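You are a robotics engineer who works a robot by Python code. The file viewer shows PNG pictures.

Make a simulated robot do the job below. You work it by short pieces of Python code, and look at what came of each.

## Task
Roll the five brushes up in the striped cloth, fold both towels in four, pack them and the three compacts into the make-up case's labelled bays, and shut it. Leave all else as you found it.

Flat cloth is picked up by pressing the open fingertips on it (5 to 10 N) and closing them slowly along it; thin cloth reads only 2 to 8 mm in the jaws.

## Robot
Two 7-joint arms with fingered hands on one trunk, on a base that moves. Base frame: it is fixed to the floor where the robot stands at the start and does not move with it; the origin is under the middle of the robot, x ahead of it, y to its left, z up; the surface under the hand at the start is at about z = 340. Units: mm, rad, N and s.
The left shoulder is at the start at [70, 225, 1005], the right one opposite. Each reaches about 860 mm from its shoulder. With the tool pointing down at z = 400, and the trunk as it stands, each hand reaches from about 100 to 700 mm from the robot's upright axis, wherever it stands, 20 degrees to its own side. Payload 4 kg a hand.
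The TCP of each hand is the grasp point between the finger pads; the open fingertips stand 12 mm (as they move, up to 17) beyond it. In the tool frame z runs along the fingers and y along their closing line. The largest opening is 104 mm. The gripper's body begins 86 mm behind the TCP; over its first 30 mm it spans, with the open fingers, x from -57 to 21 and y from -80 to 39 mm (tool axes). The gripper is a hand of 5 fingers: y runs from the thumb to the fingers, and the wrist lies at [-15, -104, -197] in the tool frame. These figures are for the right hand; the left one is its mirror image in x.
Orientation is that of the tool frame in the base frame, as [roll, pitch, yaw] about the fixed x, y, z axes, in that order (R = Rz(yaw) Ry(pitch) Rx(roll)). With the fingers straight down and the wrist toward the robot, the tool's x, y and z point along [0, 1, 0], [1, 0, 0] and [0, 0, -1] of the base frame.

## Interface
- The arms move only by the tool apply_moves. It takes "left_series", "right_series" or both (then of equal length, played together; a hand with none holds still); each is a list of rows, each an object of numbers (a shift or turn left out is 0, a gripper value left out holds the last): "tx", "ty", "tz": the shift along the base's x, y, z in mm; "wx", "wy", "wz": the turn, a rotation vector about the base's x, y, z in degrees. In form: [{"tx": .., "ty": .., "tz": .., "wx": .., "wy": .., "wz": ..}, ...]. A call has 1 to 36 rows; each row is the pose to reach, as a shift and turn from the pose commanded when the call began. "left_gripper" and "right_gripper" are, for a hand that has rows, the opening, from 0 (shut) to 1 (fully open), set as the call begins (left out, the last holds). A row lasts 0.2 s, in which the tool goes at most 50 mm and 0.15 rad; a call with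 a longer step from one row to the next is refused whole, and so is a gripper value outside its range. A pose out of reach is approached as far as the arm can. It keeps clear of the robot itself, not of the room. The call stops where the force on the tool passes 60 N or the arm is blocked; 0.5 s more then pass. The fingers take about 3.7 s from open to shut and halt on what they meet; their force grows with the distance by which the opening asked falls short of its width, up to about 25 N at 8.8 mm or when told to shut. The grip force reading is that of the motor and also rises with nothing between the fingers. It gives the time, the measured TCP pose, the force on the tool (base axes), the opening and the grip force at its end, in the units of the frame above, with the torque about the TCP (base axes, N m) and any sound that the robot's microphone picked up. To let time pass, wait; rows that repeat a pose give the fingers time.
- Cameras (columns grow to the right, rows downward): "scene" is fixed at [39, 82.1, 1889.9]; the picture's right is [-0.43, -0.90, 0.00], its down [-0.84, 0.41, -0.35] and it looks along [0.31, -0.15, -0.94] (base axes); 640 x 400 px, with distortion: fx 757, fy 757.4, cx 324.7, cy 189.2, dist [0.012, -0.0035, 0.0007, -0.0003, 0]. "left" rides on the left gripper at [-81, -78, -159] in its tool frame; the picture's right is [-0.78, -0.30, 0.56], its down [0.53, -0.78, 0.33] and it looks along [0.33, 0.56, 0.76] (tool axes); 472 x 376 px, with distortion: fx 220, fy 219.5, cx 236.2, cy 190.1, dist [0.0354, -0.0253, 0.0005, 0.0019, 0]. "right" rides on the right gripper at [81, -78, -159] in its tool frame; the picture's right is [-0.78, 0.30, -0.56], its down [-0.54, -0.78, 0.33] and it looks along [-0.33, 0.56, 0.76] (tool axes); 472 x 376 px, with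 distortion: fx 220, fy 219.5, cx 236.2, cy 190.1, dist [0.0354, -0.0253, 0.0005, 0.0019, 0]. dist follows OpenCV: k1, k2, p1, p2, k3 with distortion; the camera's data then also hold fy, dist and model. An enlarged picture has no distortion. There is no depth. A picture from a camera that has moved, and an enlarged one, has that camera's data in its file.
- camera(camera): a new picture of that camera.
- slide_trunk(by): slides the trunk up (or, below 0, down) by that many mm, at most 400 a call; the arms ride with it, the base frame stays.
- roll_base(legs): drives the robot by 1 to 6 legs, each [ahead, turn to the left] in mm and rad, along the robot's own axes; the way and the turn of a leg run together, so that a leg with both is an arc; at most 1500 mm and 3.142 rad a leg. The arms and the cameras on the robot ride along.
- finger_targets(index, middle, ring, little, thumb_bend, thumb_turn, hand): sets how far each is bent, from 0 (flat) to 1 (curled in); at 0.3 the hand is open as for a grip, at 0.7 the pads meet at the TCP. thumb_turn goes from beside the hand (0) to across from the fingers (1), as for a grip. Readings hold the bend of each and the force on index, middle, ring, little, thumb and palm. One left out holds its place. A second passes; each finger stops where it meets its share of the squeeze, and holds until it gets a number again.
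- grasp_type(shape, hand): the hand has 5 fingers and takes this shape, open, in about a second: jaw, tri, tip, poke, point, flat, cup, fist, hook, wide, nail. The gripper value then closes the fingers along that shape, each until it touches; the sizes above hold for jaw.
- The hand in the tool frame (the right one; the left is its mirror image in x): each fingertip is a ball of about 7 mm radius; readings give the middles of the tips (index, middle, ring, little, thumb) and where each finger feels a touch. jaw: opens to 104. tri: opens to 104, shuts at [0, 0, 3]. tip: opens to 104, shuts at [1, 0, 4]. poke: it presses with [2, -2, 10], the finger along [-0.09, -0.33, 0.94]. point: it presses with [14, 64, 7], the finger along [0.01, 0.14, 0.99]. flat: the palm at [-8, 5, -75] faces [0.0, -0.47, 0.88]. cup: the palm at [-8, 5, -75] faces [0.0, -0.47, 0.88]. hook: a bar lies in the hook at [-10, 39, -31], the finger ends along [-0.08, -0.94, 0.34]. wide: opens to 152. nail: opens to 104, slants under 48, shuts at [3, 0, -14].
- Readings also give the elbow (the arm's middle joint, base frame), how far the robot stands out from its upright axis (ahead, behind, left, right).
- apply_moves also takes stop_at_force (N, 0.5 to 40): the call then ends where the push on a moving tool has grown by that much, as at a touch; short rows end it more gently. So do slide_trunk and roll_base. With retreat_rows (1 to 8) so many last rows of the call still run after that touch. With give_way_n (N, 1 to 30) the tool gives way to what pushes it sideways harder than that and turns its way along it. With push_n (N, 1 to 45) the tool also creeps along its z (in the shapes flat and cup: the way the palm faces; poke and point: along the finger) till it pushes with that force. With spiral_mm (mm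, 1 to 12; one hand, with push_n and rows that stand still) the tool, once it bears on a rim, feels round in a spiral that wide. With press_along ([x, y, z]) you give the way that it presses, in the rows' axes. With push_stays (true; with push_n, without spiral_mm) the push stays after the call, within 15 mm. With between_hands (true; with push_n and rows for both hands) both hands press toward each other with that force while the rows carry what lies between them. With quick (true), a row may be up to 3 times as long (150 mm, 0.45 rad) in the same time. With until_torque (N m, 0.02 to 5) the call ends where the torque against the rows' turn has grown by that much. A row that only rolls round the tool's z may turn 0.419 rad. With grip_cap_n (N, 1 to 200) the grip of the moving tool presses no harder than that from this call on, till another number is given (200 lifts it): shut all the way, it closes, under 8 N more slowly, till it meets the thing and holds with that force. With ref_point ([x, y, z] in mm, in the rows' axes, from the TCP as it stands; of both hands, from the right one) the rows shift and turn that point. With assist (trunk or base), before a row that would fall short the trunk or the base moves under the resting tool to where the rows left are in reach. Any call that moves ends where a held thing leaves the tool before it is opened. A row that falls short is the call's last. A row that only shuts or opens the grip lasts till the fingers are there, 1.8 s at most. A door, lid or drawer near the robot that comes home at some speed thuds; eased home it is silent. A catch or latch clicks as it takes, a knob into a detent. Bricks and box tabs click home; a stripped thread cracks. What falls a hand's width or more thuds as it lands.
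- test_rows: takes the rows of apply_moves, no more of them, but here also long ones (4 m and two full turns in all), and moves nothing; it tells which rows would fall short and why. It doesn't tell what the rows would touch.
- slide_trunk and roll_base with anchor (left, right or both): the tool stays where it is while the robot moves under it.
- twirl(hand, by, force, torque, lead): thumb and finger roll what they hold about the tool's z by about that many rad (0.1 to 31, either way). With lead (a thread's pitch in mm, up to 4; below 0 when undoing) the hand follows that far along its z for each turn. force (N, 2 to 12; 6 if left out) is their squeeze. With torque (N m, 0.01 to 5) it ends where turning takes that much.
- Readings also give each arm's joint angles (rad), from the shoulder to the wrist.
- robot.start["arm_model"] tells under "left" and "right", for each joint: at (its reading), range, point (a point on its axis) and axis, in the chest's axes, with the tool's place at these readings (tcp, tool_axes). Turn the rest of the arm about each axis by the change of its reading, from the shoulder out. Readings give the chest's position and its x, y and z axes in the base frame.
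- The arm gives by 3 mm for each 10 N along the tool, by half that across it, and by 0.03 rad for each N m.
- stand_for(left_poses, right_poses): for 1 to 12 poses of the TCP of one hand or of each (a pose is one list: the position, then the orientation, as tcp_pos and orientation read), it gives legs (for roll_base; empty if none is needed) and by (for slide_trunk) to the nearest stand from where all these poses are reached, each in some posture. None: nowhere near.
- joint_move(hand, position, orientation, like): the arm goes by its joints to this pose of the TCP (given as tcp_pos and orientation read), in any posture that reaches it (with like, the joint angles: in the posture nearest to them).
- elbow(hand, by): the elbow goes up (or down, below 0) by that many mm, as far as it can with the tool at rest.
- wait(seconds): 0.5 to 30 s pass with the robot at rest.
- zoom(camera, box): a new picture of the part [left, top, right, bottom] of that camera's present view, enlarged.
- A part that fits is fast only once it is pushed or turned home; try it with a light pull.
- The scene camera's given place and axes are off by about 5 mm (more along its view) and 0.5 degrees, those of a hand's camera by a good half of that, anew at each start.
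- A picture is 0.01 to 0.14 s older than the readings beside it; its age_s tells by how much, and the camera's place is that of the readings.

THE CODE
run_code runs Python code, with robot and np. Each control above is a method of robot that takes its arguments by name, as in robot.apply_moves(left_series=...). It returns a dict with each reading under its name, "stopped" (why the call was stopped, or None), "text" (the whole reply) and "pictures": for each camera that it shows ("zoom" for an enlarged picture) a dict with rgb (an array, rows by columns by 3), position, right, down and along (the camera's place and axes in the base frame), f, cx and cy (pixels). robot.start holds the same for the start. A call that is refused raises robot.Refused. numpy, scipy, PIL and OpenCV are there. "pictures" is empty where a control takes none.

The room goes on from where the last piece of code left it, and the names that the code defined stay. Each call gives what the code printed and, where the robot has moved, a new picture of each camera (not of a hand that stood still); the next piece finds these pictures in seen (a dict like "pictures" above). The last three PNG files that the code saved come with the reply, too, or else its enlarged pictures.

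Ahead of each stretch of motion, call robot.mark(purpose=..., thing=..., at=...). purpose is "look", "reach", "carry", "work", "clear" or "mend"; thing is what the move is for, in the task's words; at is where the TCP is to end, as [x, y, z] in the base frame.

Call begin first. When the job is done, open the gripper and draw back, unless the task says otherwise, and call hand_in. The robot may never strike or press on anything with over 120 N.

Request:
begin()

```text
The code runs in /workdir/runs/start0.
t: 0.0
left_tcp_pos: [370.1, 48.8, 1035.4]
left_orientation: [3.142, 0.002, 1.573]
left_contact_force: [0.0, 0.0, 0.0]
left_moment: [0.0, 0.0, 0.0]
left_width: 103.6
left_grasp_force: 0.1
left_shape: jaw
left_bend: [0.3, 0.3, 0.3, 0.3, 0.3, 0.97]
left_finger forces: [0.0, 0.0, 0.0, 0.1, 0.1, 0.1]
left_fingertips: [[-5.7, 58.3, 3.5], [10.8, 58.9, 4.0], [27.7, 60.1, -0.8], [42.9, 57.5, -19.1], [-0.6, -59.6, 1.4]]
left_joint angles: [2.121, 0.485, -1.248, 2.147, 1.653, -1.85, 1.662]
left_elbow: [323.0, 362.0, 1167.0]
right_tcp_pos: [333.2, -225.0, 439.0]
right_orientation: [2.643, 0.0, 1.571]
right_contact_force: [0.0, 0.0, 0.0]
right_moment: [0.0, 0.0, 0.0]
right_width: 103.6
right_grasp_force: 0.0
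right_shape: jaw
right_bend: [0.3, 0.3, 0.3, 0.3, 0.3, 0.97]
right_finger forces: [0.0, 0.0, 0.0, 0.0, 0.0, 0.1]
right_fingertips: [[5.8, 57.8, 2.8], [-10.9, 58.9, 3.8], [-27.7, 59.6, -0.1], [-42.8, 56.6, -18.9], [0.0, -59.0, 1.5]]
right_joint angles: [-0.639, 0.222, -0.164, 1.716, 1.258, 0.216, -1.068]
right_elbow: [-106.0, -295.0, 734.0]
trunk travel left (down, up): [-500.0, 440.0]
robot x, y, heading: [0.6, 1.6, -0.001]
stands out: [450.0, 270.0, 430.0, 360.0]
chest position: [0.1, -0.0, 1004.5]
chest axes: [[1.0, 0.0, -0.0001], [0.0, 1.0, 0.0], [0.0001, 0.0, 1.0]]
at 0 s; pictures: scene, right, left
```

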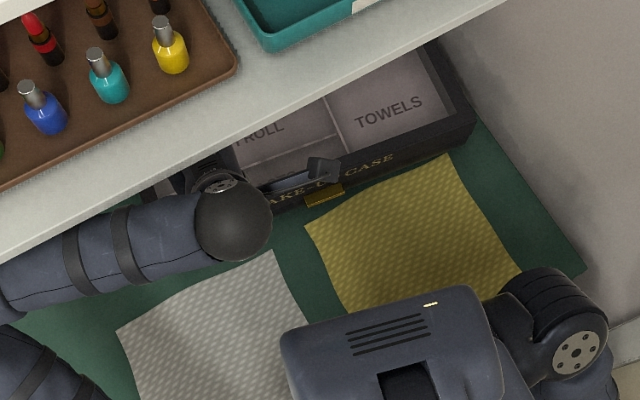

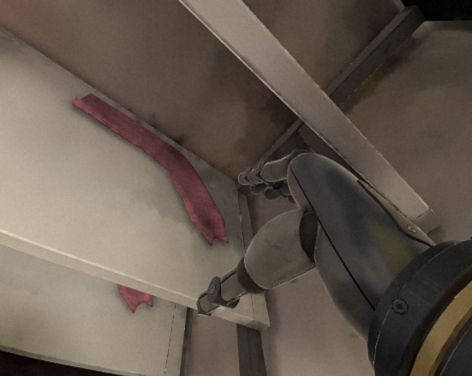

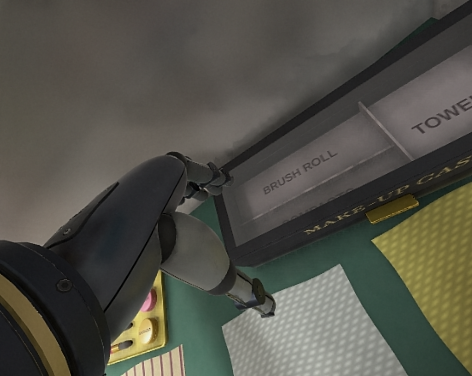

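```python
import numpy as np, cv2, json
from PIL import Image
print(robot.start.keys())
print(robot.start['text'] if 'text' in robot.start else '')
for k,v in robot.start['pictures'].items():
    print(k, {a:(b if a!='rgb' else b.shape) for a,b in v.items()})
print(json.dumps(robot.start['arm_model'], default=lambda x: x.tolist()))
def save(p, name, s=2):
    im = Image.fromarray(p['rgb'] if isinstance(p,dict) else p)
    im = im.resize((int(im.width*s), int(im.height*s)), Image.LANCZOS)
    im.save(name)
for k,v in robot.start['pictures'].items():
    save(v, f'start_{k}.png', 2.5)
```

```text
dict_keys(['stopped', 'text', 't', 'left_tcp_pos', 'left_orientation', 'left_contact_force', 'left_moment', 'left_width', 'left_grasp_force', 'left_shape', 'left_bend', 'left_finger forces', 'left_fingertips', 'left_joint angles', 'left_elbow', 'right_tcp_pos', 'right_orientation', 'right_contact_force', 'right_moment', 'right_width', 'right_grasp_force', 'right_shape', 'right_bend', 'right_finger forces', 'right_fingertips', 'right_joint angles', 'right_elbow', 'trunk travel left (down, up)', 'robot x, y, heading', 'stands out', 'chest position', 'chest axes', 'pictures', 'arm_model'])
t: 0.0
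left_tcp_pos: [370.1, 48.8, 1035.4]
left_orientation: [3.142, 0.002, 1.573]
left_contact_force: [0.0, 0.0, 0.0]
left_moment: [0.0, 0.0, 0.0]
left_width: 103.6
left_grasp_force: 0.1
left_shape: jaw
left_bend: [0.3, 0.3, 0.3, 0.3, 0.3, 0.97]
left_finger forces: [0.0, 0.0, 0.0, 0.1, 0.1, 0.1]
left_fingertips: [[-5.7, 58.3, 3.5], [10.8, 58.9, 4.0], [27.7, 60.1, -0.8], [42.9, 57.5, -19.1], [-0.6, -59.6, 1.4]]
left_joint angles: [2.121, 0.485, -1.248, 2.147, 1.653, -1.85, 1.662]
left_elbow: [323.0, 362.0, 1167.0]
right_tcp_pos: [333.2, -225.0, 439.0]
right_orientation: [2.643, 0.0, 1.571]
right_contact_force: [0.0, 0.0, 0.0]
right_moment: [0.0, 0.0, 0.0]
right_width: 103.6
right_grasp_force: 0.0
right_shape: jaw
right_bend: [0.3, 0.3, 0.3, 0.3, 0.3, 0.97]
right_finger forces: [0.0, 0.0, 0.0, 0.0, 0.0, 0.1]
right_fingertips: [[5.8, 57.8, 2.8], [-10.9, 58.9, 3.8], [-27.7, 59.6, -0.1], [-42.8, 56.6, -18.9], [0.0, -59.0, 1.5]]
right_joint angles: [-0.639, 0.222, -0.164, 1.716, 1.258, 0.216, -1.068]
right_elbow: [-106.0, -295.0, 734.0]
trunk travel left (down, up): [-500.0, 440.0]
robot x, y, heading: [0.6, 1.6, -0.001]
stands out: [450.0, 270.0, 430.0, 360.0]
chest position: [0.1, -0.0, 1004.5]
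chest axes: [[1.0, 0.0, -0.0001], [0.0, 1.0, 0.0], [0.0001, 0.0, 1.0]]
scene {'position': array([  39. ,   82.1, 1889.9]), 'right': array([-0.4345, -0.9007,  0.    ]), 'down': array([-0.8444,  0.4074, -0.3478]), 'along': array([ 0.3132, -0.1511, -0.9376]), 'f': 757.0, 'cx': 324.7, 'cy': 189.2, 'fy': 757.4, 'dist': array([ 0.012 , -0.0035,  0.0007, -0.0003,  0.    ]), 'model': 'radial', 'age_s': 0.033, 'rgb': (400, 640, 3)}
right {'position': array([ 187.4, -144.6,  539.6]), 'right': array([-0.006 , -0.7754,  0.6314]), 'down': array([-0.5214, -0.5364, -0.6637]), 'along': array([ 0.8533, -0.3332, -0.401 ]), 'f': 220.0, 'cx': 236.2, 'cy': 190.1, 'fy': 219.5, 'dist': array([ 0.0354, -0.0253,  0.0005,  0.0019,  0.    ]), 'model': 'radial', 'age_s': 0.027, 'rgb': (376, 472, 3)}
left {'position': array([ 292.2,  -32.3, 1195.3]), 'right': array([-0.293 , -0.7782, -0.5554]), 'down': array([-0.7787,  0.5314, -0.3337]), 'along': array([ 0.5548,  0.3346, -0.7617]), 'f': 220.0, 'cx': 236.2, 'cy': 190.1, 'fy': 219.5, 'dist': array([ 0.0354, -0.0253,  0.0005,  0.0019,  0.    ]), 'model': 'radial', 'age_s': 0.049, 'rgb': (376, 472, 3)}
{"left": {"at": [2.12058, 0.48468, -1.24774, 2.14641, 1.65248, -1.8504, 1.66243], "range": [[-1.15192, 2.96706], [-0.40143, 2.56563], [-2.56563, 2.56563], [0.03491, 2.51327], [-2.86234, 2.86234], [-2.00713, 2.00713], [-3.00197, 3.00197]], "point": [[69.9, 155.0, 0.1], [69.9, 225.0, 0.1], [144.6, 271.1, 45.8], [323.1, 362.0, 162.7], [314.8, 265.7, 192.7], [265.5, 63.8, 228.3], [298.6, 63.9, 184.4]], "axis": [[0.0, -1.0, 0.0], [-0.5226, 0.0, 0.8526], [-0.7544, -0.4659, -0.4624], [0.6217, -0.281, -0.7312], [0.2339, 0.9575, -0.169], [-0.7957, 0.0886, -0.5991], [-0.6015, -0.0003, 0.7989]], "slides": [false, false, false, false, false, false, false], "tcp": [369.9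, 48.8, 31.0], "tool_axes": [[-0.0024, 1.0, -0.0015], [1.0, 0.0024, -0.0004], [-0.0004, -0.0015, -1.0]]}, "right": {"at": [-0.63792, 0.22235, -0.16319, 1.71496, 1.25786, 0.21642, -1.06797], "range": [[-1.15192, 2.96706], [-0.40143, 2.56563], [-2.56563, 2.56563], [0.03491, 2.51327], [-2.86234, 2.86234], [-2.00713, 2.00713], [-3.00197, 3.00197]], "point": [[69.9, -155.0, 0.1], [69.9, -225.0, 0.1], [12.4, -246.8, -77.5], [-106.3, -294.6, -270.8], [-31.6, -279.8, -337.5], [146.9, -240.1, -442.3], [197.0, -240.0, -465.0]], "axis": [[0.0, -1.0, 0.0], [-0.8034, 0.0, 0.5955], [-0.5808, -0.2206, -0.7836], [0.2601, -0.9624, 0.0781], [0.8468, 0.1885, -0.4974], [-0.3613, -0.4823, -0.798], [0.9109, 0.0004, -0.4127]], "slides": [false, false, false, false, false, false, false], "tcp": [333.1, -225.0, -565.4], "tool_axes": [[-0.0006, 1.0, -0.0003], [0.8778, 0.0007, 0.4791], [0.4791, 0.0, -0.8778]]}}
at 0 s; pictures: start_scene.png, start_right.png, start_left.png
```

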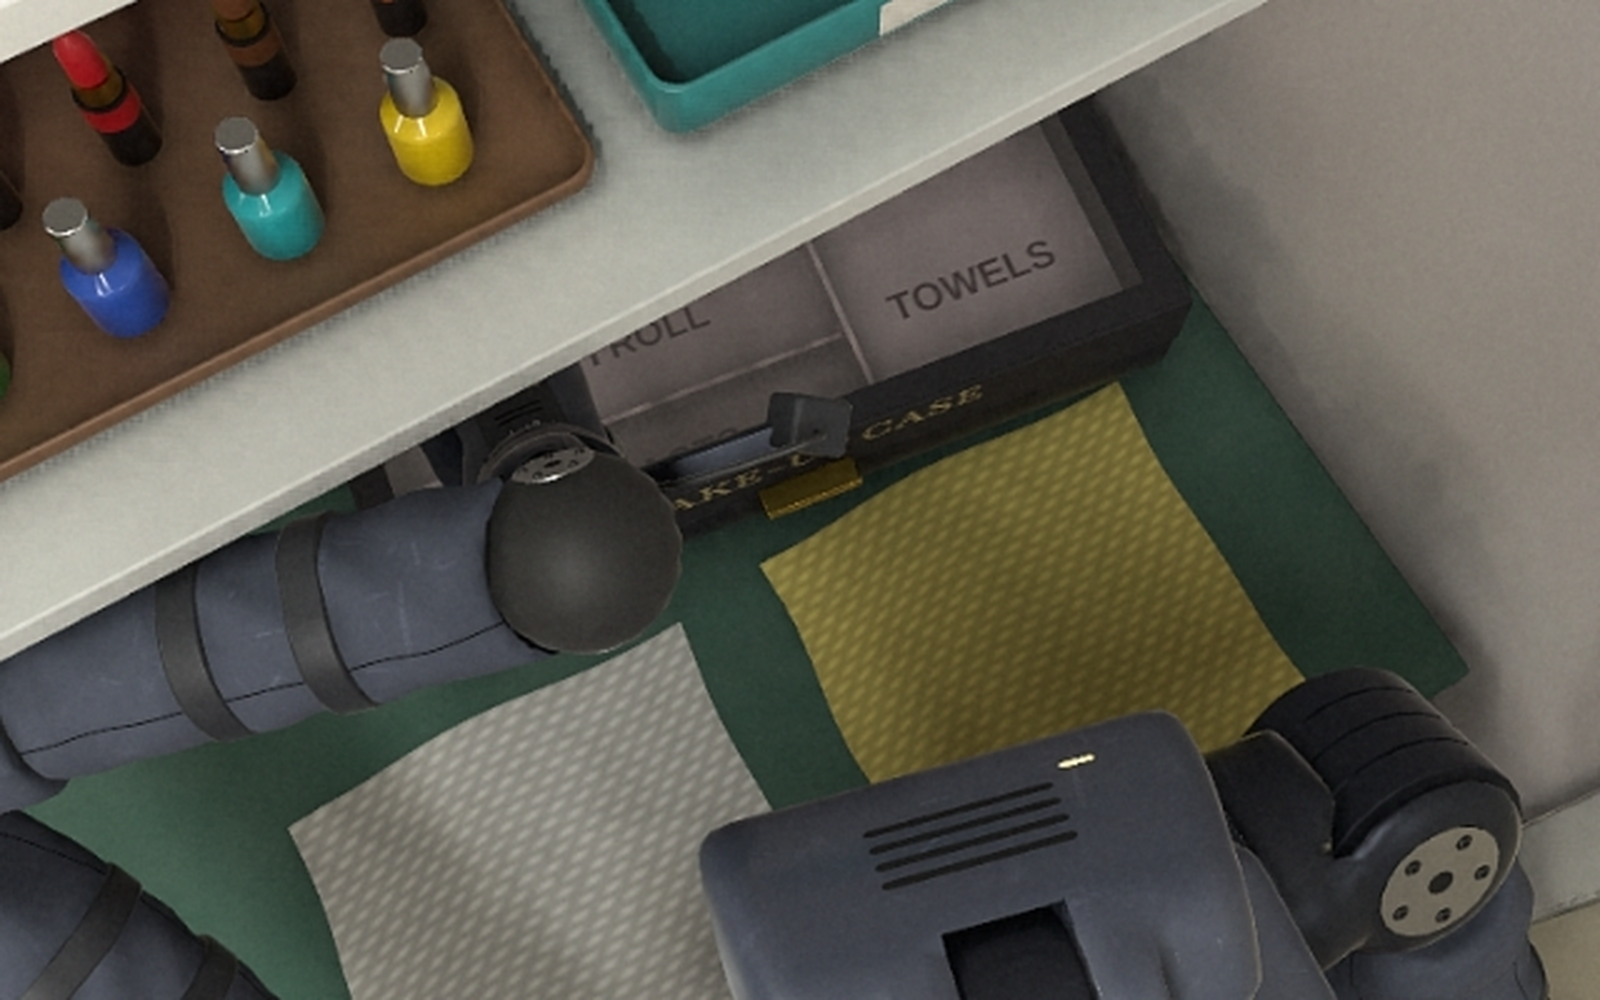

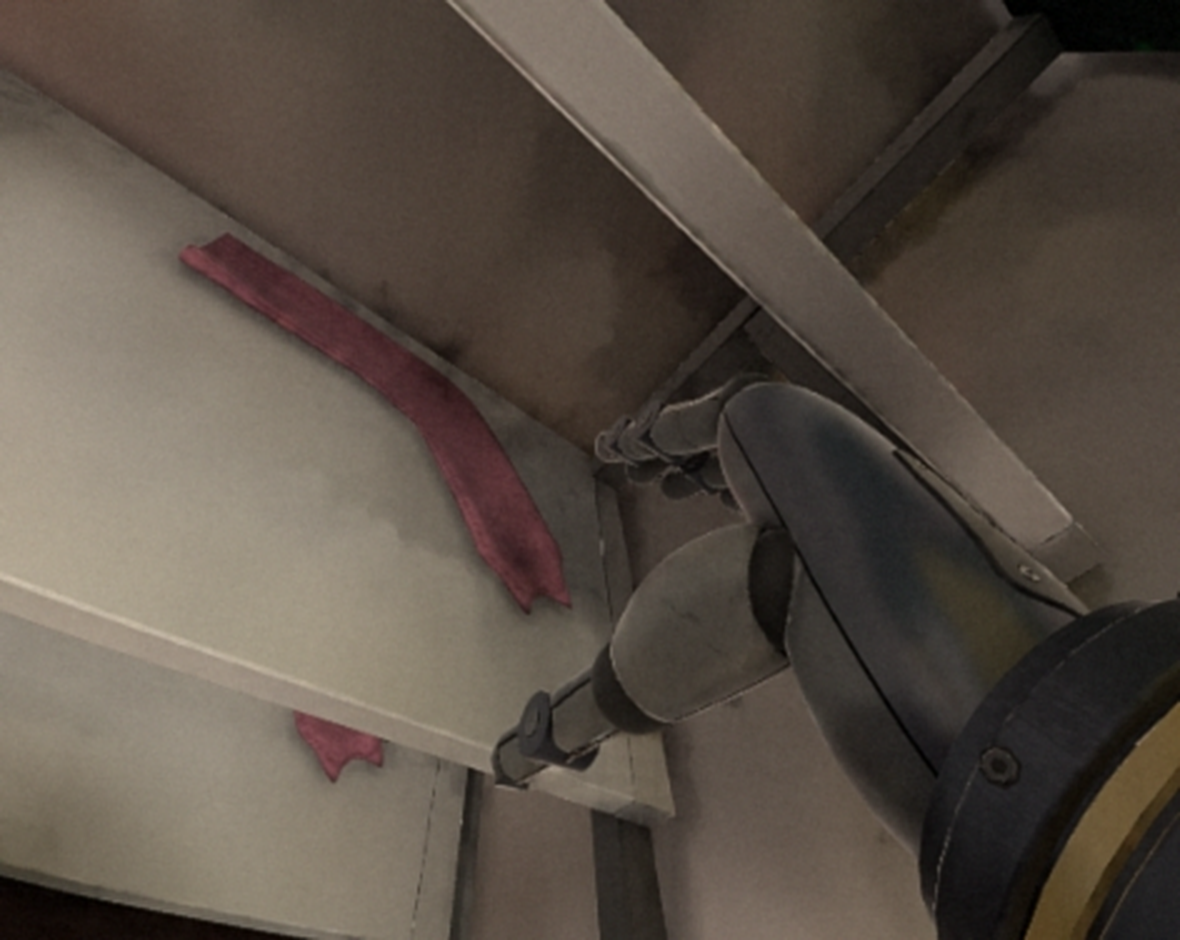

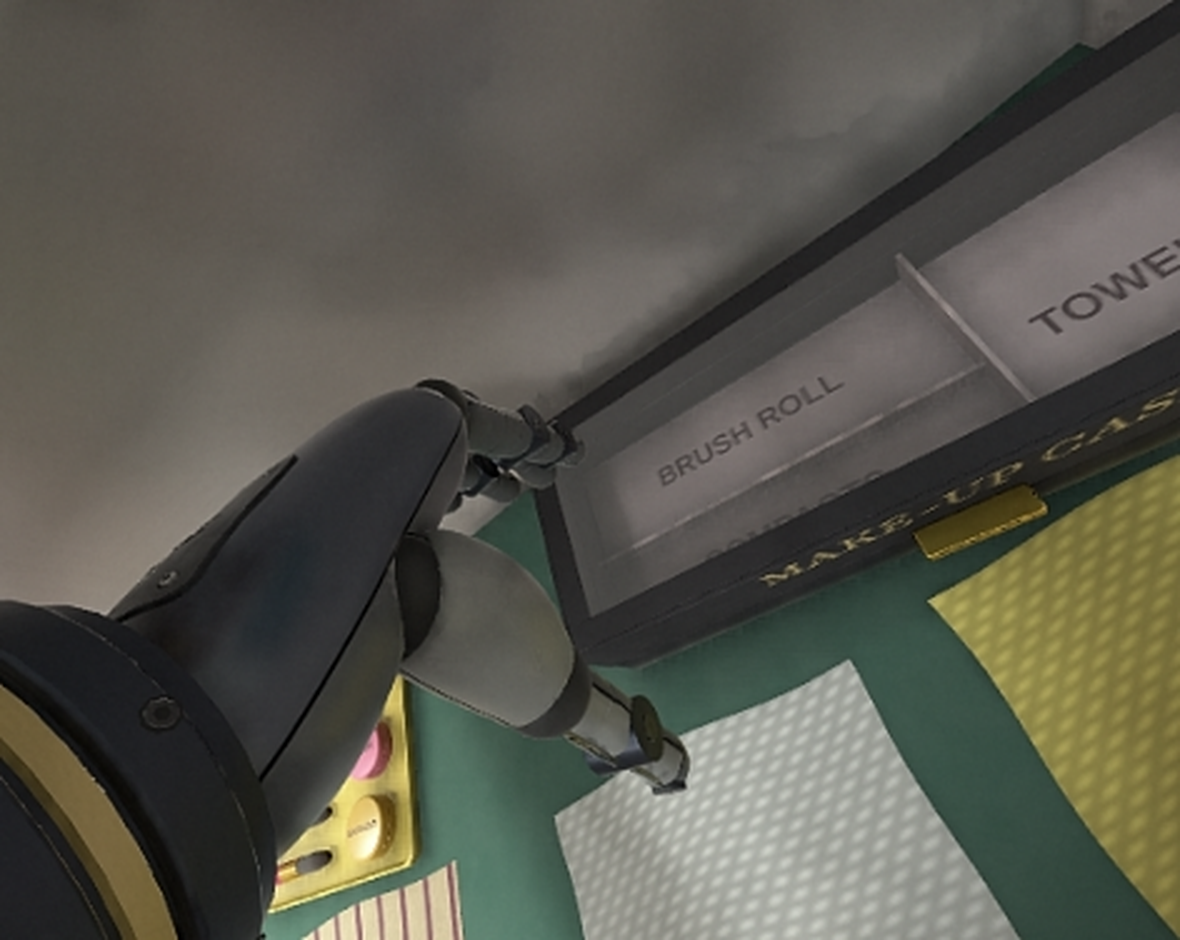

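```python
from scipy.spatial.transform import Rotation as Rot
np.set_printoptions(precision=1, suppress=True)
def ray(p,u,v):
    fy=p.get('fy',p['f'])
    if 'dist' in p and p['dist'] is not None:
        K=np.array([[p['f'],0,p['cx']],[0,fy,p['cy']],[0,0,1]])
        xy=cv2.undistortPoints(np.array([[[u,v]]],dtype=np.float64),K,np.array(p['dist'],dtype=np.float64))[0,0]
    else:
        xy=np.array([(u-p['cx'])/p['f'],(v-p['cy'])/fy])
    d=xy[0]*np.array(p['right'])+xy[1]*np.array(p['down'])+np.array(p['along'])
    return np.array(p['position'],float), d/np.linalg.norm(d)
def onz(p,u,v,z):
    o,d=ray(p,u,v); return o+d*(z-o[2])/d[2]
def tri(*obs):
    A=np.zeros((3,3));b=np.zeros(3);rs=[]
    for p,u,v in obs:
        o,d=ray(p,u,v);M=np.eye(3)-np.outer(d,d);A+=M;b+=M@o;rs.append((o,M))
    x=np.linalg.solve(A,b)
    return x,[round(float(np.linalg.norm(M@(x-o))),1) for o,M in rs]
def proj(p,X):
    X=np.atleast_2d(np.array(X,float))-np.array(p['position'])
    c=np.stack([X@p['right'],X@p['down'],X@p['along']],1)
    x=c[:,0]/c[:,2];y=c[:,1]/c[:,2]
    if 'dist' in p and p['dist'] is not None:
        k1,k2,p1,p2,k3=p['dist'];r2=x*x+y*y;f=1+k1*r2+k2*r2*r2+k3*r2**3
        x,y=x*f+2*p1*x*y+p2*(r2+2*x*x), y*f+p1*(r2+2*y*y)+2*p2*x*y
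    return np.stack([x*p['f']+p['cx'],y*p.get('fy',p['f'])+p['cy']],1)
S0=robot.start['pictures']['scene'];L0=robot.start['pictures']['left'];R0=robot.start['pictures']['right']
def q(u,v,s=2.5): return ((u+.5)/s-.5,(v+.5)/s-.5)
for n,a,b in [('yel FL',(762,566),(930,600)),('wh FR',(682,623),(850,660)),('wh FL',(289,828),(556,818)),('tab L front',(770,517),(930,558)),('tab R front',(861,483),(1047,510)),('div T',(843,337),(985,366))]:
    print(n,tri((S0,*q(*a)),(L0,*q(*b))))
z=robot.zoom(camera='left',box=[80,220,230,376]); save(z['pictures']['zoom'],'z1.png',1.5)
print({a:(b if a!='rgb' else b.shape) for a,b in z['pictures']['zoom'].items()})
z=robot.zoom(camera='left',box=[200,60,472,290]); save(z['pictures']['zoom'],'z2.png',1.5)
z=robot.zoom(camera='scene',box=[220,30,500,230]); save(z['pictures']['zoom'],'z3.png',1.5)
```

```text
yel FL (array([357.9, -38.5, 816.7]), [0.1, 0.1])
wh FR (array([346.8,  18.3, 814.4]), [0.6, 0.6])
wh FL (array([334.6, 269.4, 802.7]), [3.2, 3.2])
tab L front (array([366.6, -49.2, 869.5]), [0.1, 0.1])
tab R front (array([ 366. , -106.2,  857.8]), [0.9, 0.9])
div T (array([ 491.8, -158.8,  763.9]), [0.3, 0.3])
{'position': array([ 292.2,  -32.3, 1195.3]), 'right': array([-0.3, -0.8, -0.6]), 'down': array([-0.8,  0.5, -0.3]), 'along': array([ 0.6,  0.3, -0.8]), 'f': 531.2, 'cx': 431.9, 'cy': -71.8, 'age_s': 0.049, 'rgb': (376, 472, 3)}
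at 0 s; pictures: z1.png, z2.png, z3.png
```

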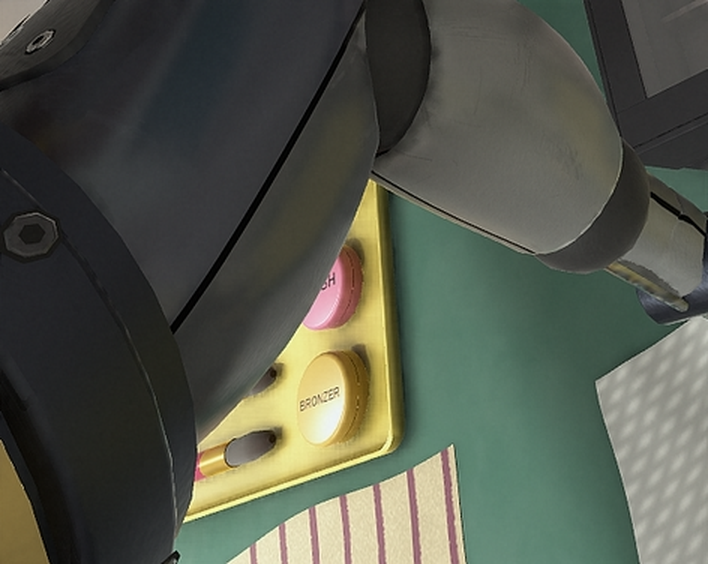

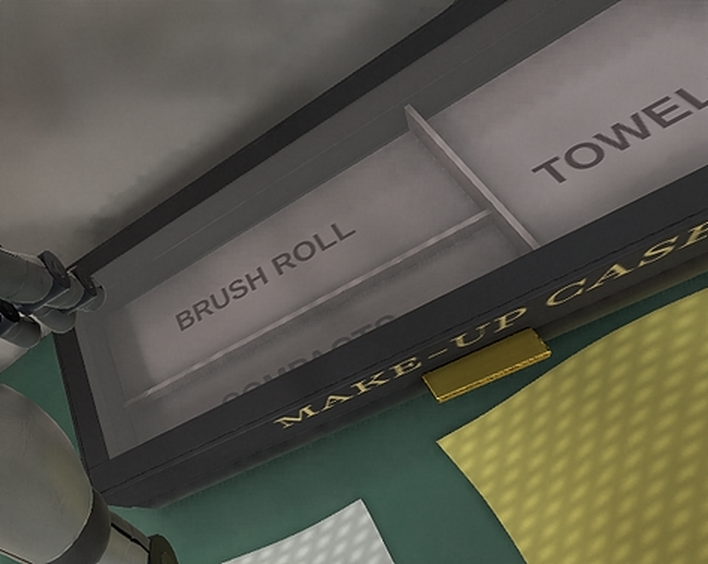

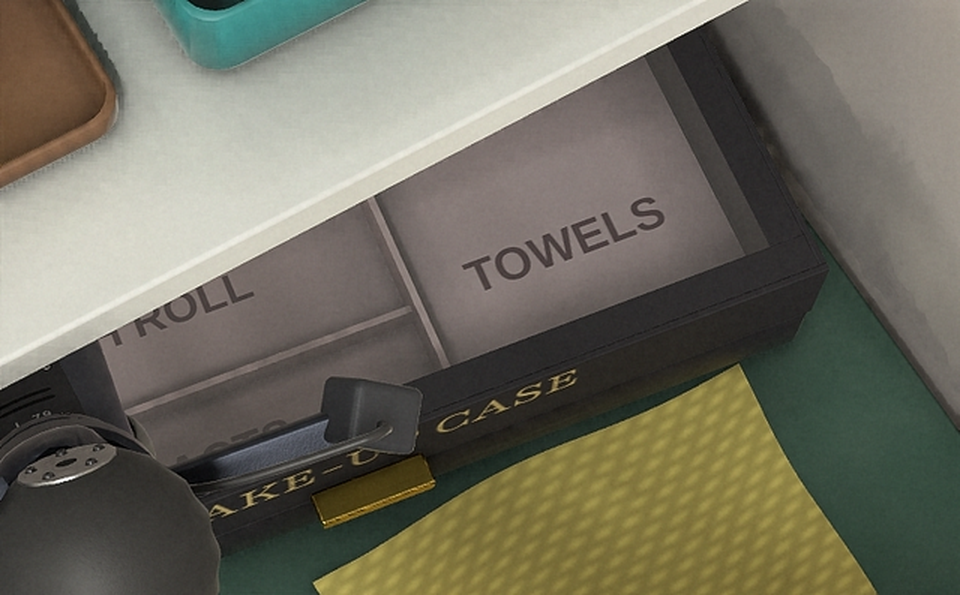

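```python
def topview(p,z,x0,x1,y0,y1,s=1.0,grid=50,name=None):
    # image: up=+x, left=+y
    H=int((x1-x0)*s);W=int((y1-y0)*s)
    xs=x1-(np.arange(H)+.5)/s; ys=y1-(np.arange(W)+.5)/s
    X,Y=np.meshgrid(xs,ys,indexing='ij')
    P=np.stack([X.ravel(),Y.ravel(),np.full(X.size,z)],1)
    uv=proj(p,P)
    c=(P-np.array(p['position']))
    al=c@np.array(p['along']); rr=np.hypot(c@np.array(p['right']),c@np.array(p['down']))/np.maximum(al,1e-6)
    uv[(al<=0)|(rr>1.6)]=-100
    im=cv2.remap(p['rgb'],uv[:,0].reshape(H,W).astype(np.float32),uv[:,1].reshape(H,W).astype(np.float32),cv2.INTER_CUBIC)
    im=np.ascontiguousarray(im)
    if grid:
        ov=im.copy()
        for x in range(int(np.ceil(x0/grid)*grid),int(x1)+1,grid):
            r=int((x1-x)*s);cv2.line(ov,(0,r),(W,r),(0,255,255),1)
        for y in range(int(np.ceil(y0/grid)*grid),int(y1)+1,grid):
            c_=int((y1-y)*s);cv2.line(ov,(c_,0),(c_,H),(0,255,255),1)
        im=cv2.addWeighted(ov,.25,im,.75,0)
        for x in range(int(np.ceil(x0/grid)*grid),int(x1)+1,grid):
            r=int((x1-x)*s);cv2.putText(im,str(x),(2,r-2),0,.4,(255,255,0),1)
        for y in range(int(np.ceil(y0/grid)*grid),int(y1)+1,grid):
            c_=int((y1-y)*s);cv2.putText(im,str(y),(c_+2,12),0,.4,(255,255,0),1)
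    if name: Image.fromarray(im).save(name)
    return im
topview(S0,812,-50,750,-550,800,1.1,name='t1.png');
topview(L0,812,-50,750,-550,800,1.1,name='t2.png');
```

```text
at 0 s; pictures: t1.png, t2.png
```

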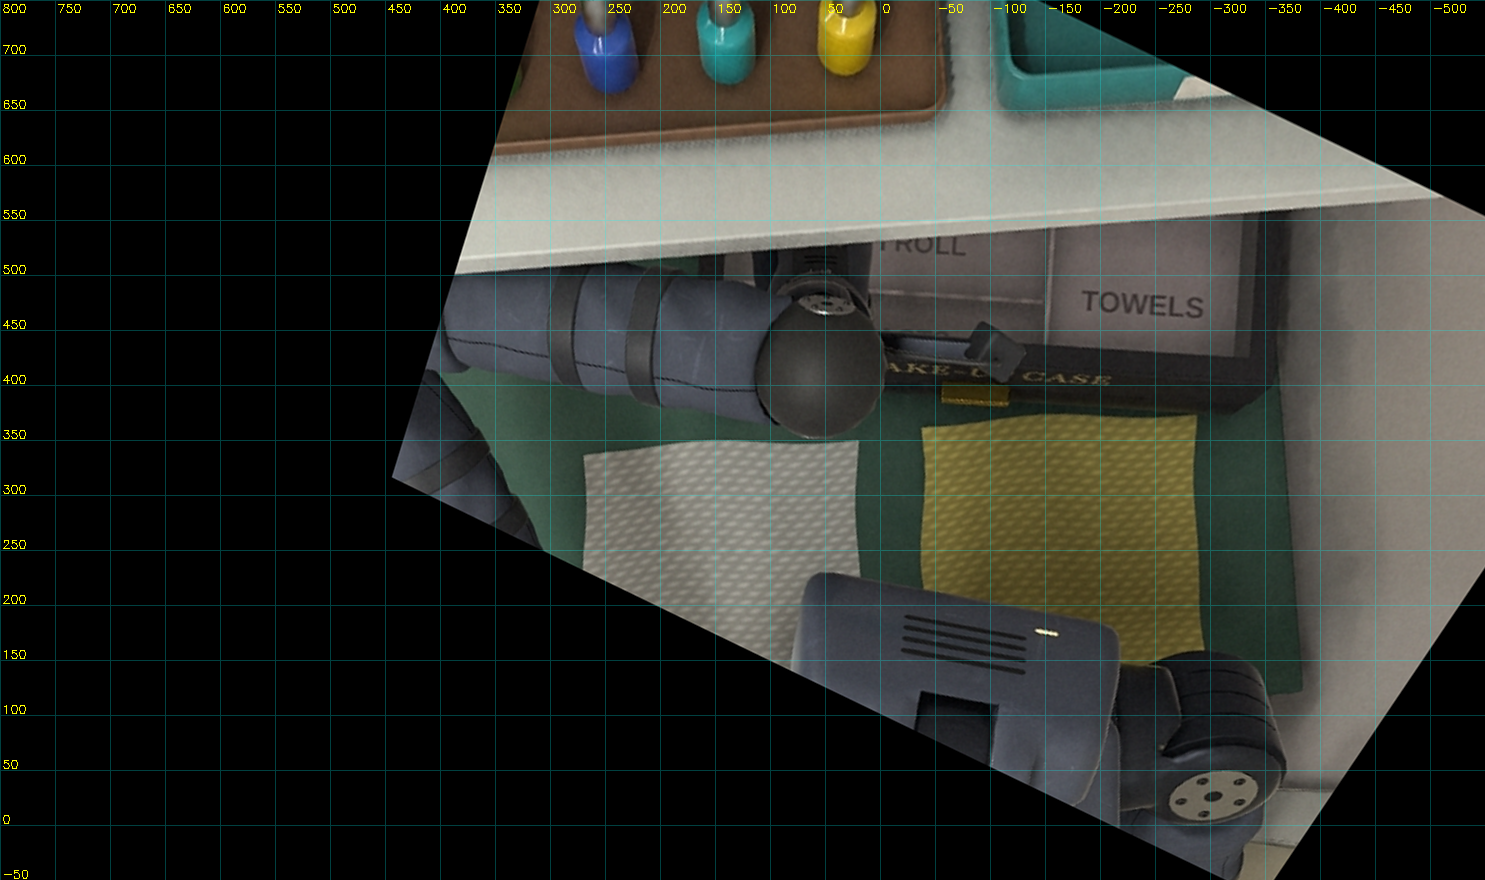

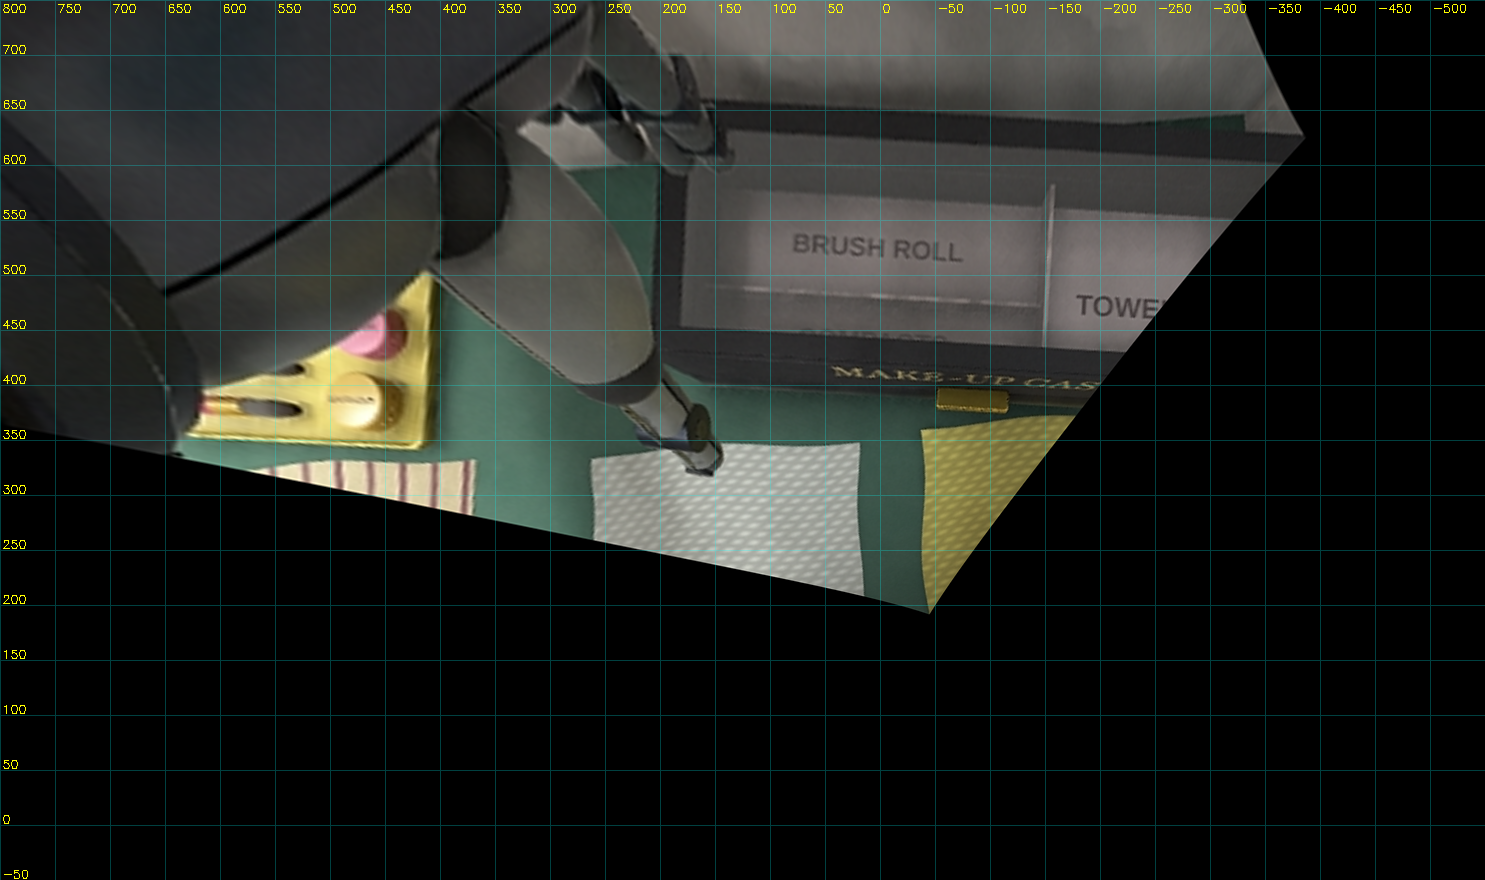

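```python
print('floor/baseboard', onz(S0,*q(1535,922),0), onz(S0,*q(1598,897),0))
print('table right edge', onz(S0,*q(1467,667),812), onz(S0,*q(1192,283),812), onz(S0,*q(1430,697),812))
print('table back', onz(L0,*q(1080,44),812), onz(L0,*q(935,157),812), onz(L0,*q(530,492),812), onz(L0,*q(476,535),812))
print('shelf340 front', onz(R0,*q(5,578),340), onz(R0,*q(490,745),340), onz(R0,*q(672,812),340))
print('shelf340 back', onz(R0,*q(5,70),340), onz(R0,*q(595,455),340))
z=robot.zoom(camera='scene',box=[480,240,640,400]); save(z['pictures']['zoom'],'z1.png',1.5)
z=robot.zoom(camera='scene',box=[0,0,260,200]); save(z['pictures']['zoom'],'z2.png',1.5)
help(robot)
```

```text
floor/baseboard [ -56.7 -655.6    0. ] [ -63.1 -724.6    0. ]
table right edge [ 124.5 -384.   812. ] [ 410.6 -363.   812. ] [ 118.6 -354.9  812. ]
table back [ 643.6 -330.6  812. ] [ 637.4 -220.9  812. ] [597.3 203.6 812. ] [591.8 279.8 812. ]
shelf340 front [314.8 -78.9 340. ] [ 330.2 -252.1  340. ] [ 338.  -360.6  340. ]
shelf340 back [612.9 167.4 340. ] [ 656.8 -315.5  340. ]
Help on Robot in module __main__ object:

class Robot(builtins.object)
 |  Methods defined here:
 |
 |  __getattr__(self, name)
 |
 |  __init__(self)
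 |      Initialize self.  See help(type(self)) for accurate signature.
 |
 |  ----------------------------------------------------------------------
 |  Data descriptors defined here:
 |
 |  __dict__
 |      dictionary for instance variables
 |
 |  __weakref__
 |      list of weak references to the object
 |
 |  ----------------------------------------------------------------------
 |  Data and other attributes defined here:
 |
 |  Refused = <class '__main__.Refused'>
at 0 s; pictures: z1.png, z2.png
```

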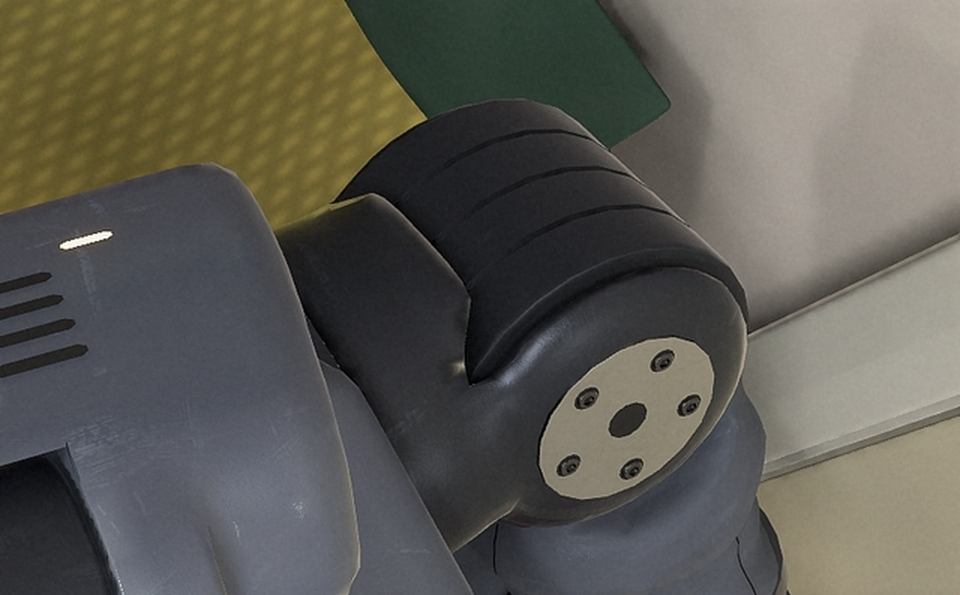

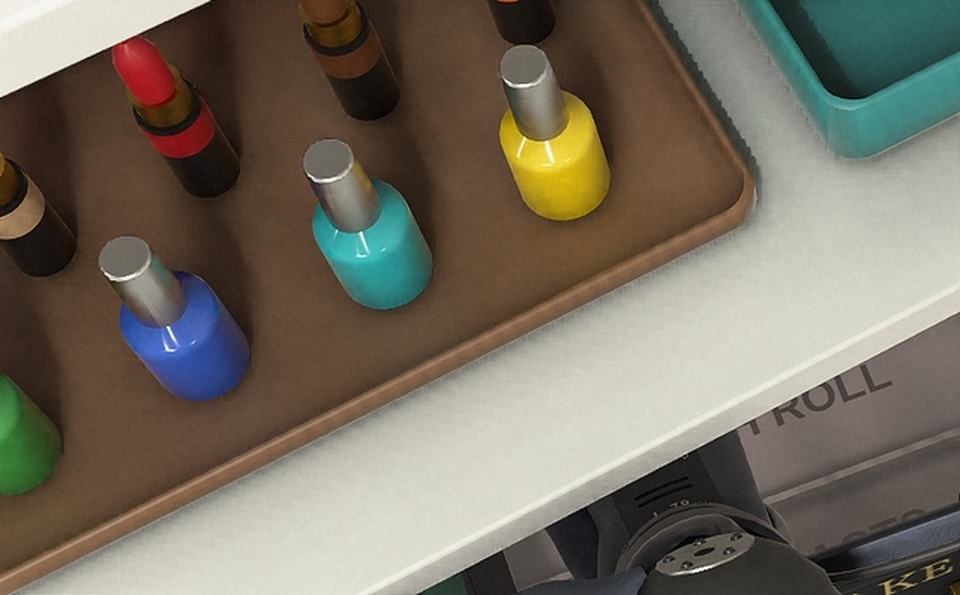

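```python
def brief(r,hands=('left','right')):
    print('t',r['t'],'stopped:',r['stopped'],'| base',r['robot x, y, heading'],'chest',r['chest position'])
    for h in hands:
        print(' ',h,'pos',r[h+'_tcp_pos'],'ori',r[h+'_orientation'],'F',r[h+'_contact_force'],'w',r[h+'_width'],'gf',r[h+'_grasp_force'],'elbow',r[h+'_elbow'])
robot.mark(purpose='clear',thing='right hand out from under the table',at=[3,-225,439])
r=robot.roll_base(legs=[[-330,0]])
print(r['text'])
```

```text
t: 2.4
left_tcp_pos: [52.0, 51.0, 1035.7]
left_orientation: [-3.142, 0.002, 1.583]
left_contact_force: [2.4, -1.1, 0.1]
left_moment: [0.25, 0.42, 0.01]
left_width: 103.6
left_grasp_force: 0.1
left_shape: jaw
left_bend: [0.3, 0.3, 0.3, 0.3, 0.3, 0.97]
left_finger forces: [0.0, 0.1, 0.1, 0.0, 0.0, 0.0]
left_fingertips: [[-5.7, 58.3, 3.5], [10.8, 58.9, 4.0], [27.7, 60.1, -0.8], [42.9, 57.5, -19.1], [-0.6, -59.6, 1.4]]
left_joint angles: [2.121, 0.485, -1.248, 2.147, 1.653, -1.85, 1.662]
left_elbow: [3.0, 364.0, 1167.0]
right_tcp_pos: [18.3, -223.1, 439.3]
right_orientation: [2.641, 0.0, 1.581]
right_contact_force: [-0.3, -1.2, 0.6]
right_moment: [0.11, 0.04, 0.05]
right_width: 103.6
right_grasp_force: 0.0
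right_shape: jaw
right_bend: [0.3, 0.3, 0.3, 0.3, 0.3, 0.97]
right_finger forces: [0.0, 0.0, 0.1, 0.1, 0.1, 0.0]
right_fingertips: [[5.8, 57.8, 2.8], [-10.9, 58.9, 3.8], [-27.7, 59.6, -0.1], [-42.8, 56.6, -18.9], [0.0, -59.0, 1.5]]
right_joint angles: [-0.637, 0.223, -0.162, 1.716, 1.258, 0.216, -1.068]
right_elbow: [-420.0, -297.0, 734.0]
trunk travel left (down, up): [-500.0, 440.0]
robot x, y, heading: [-314.4, -0.9, 0.011]
stands out: [440.0, 270.0, 430.0, 360.0]
chest position: [-317.5, -1.4, 1004.5]
chest axes: [[1.0, 0.0099, 0.0007], [-0.0099, 1.0, 0.0001], [-0.0007, -0.0001, 1.0]]
at 2 s; pictures: scene, right, left
```

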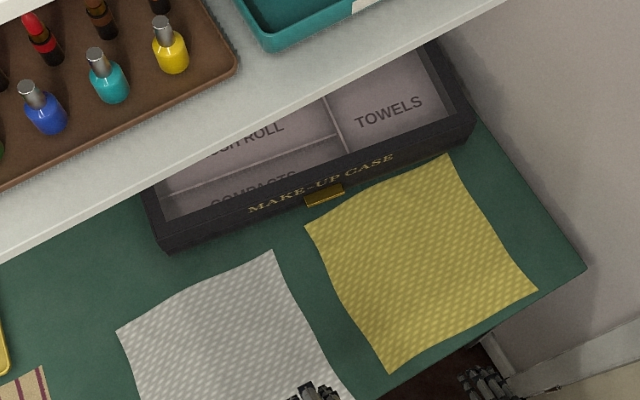

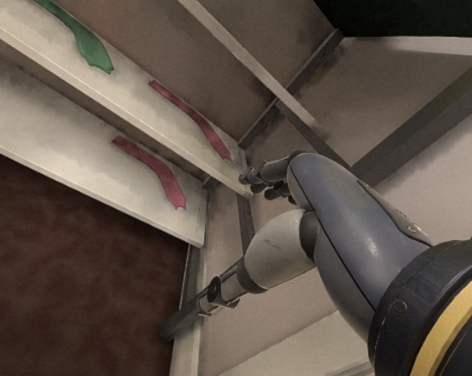

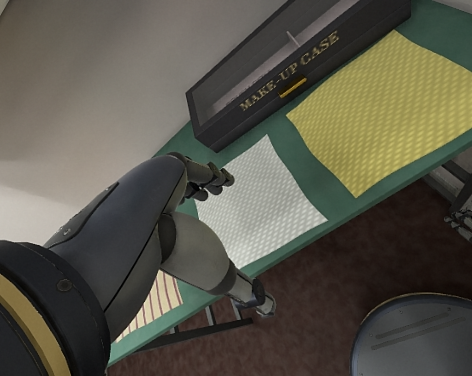

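```python
S1,L1,R1=seen['scene'],seen['left'],seen['right']
save(S1,'a.png',2.5);save(L1,'b.png',2.5);save(R1,'c.png',2.5)
```

```text
at 2 s; pictures: a.png, b.png, c.png
```

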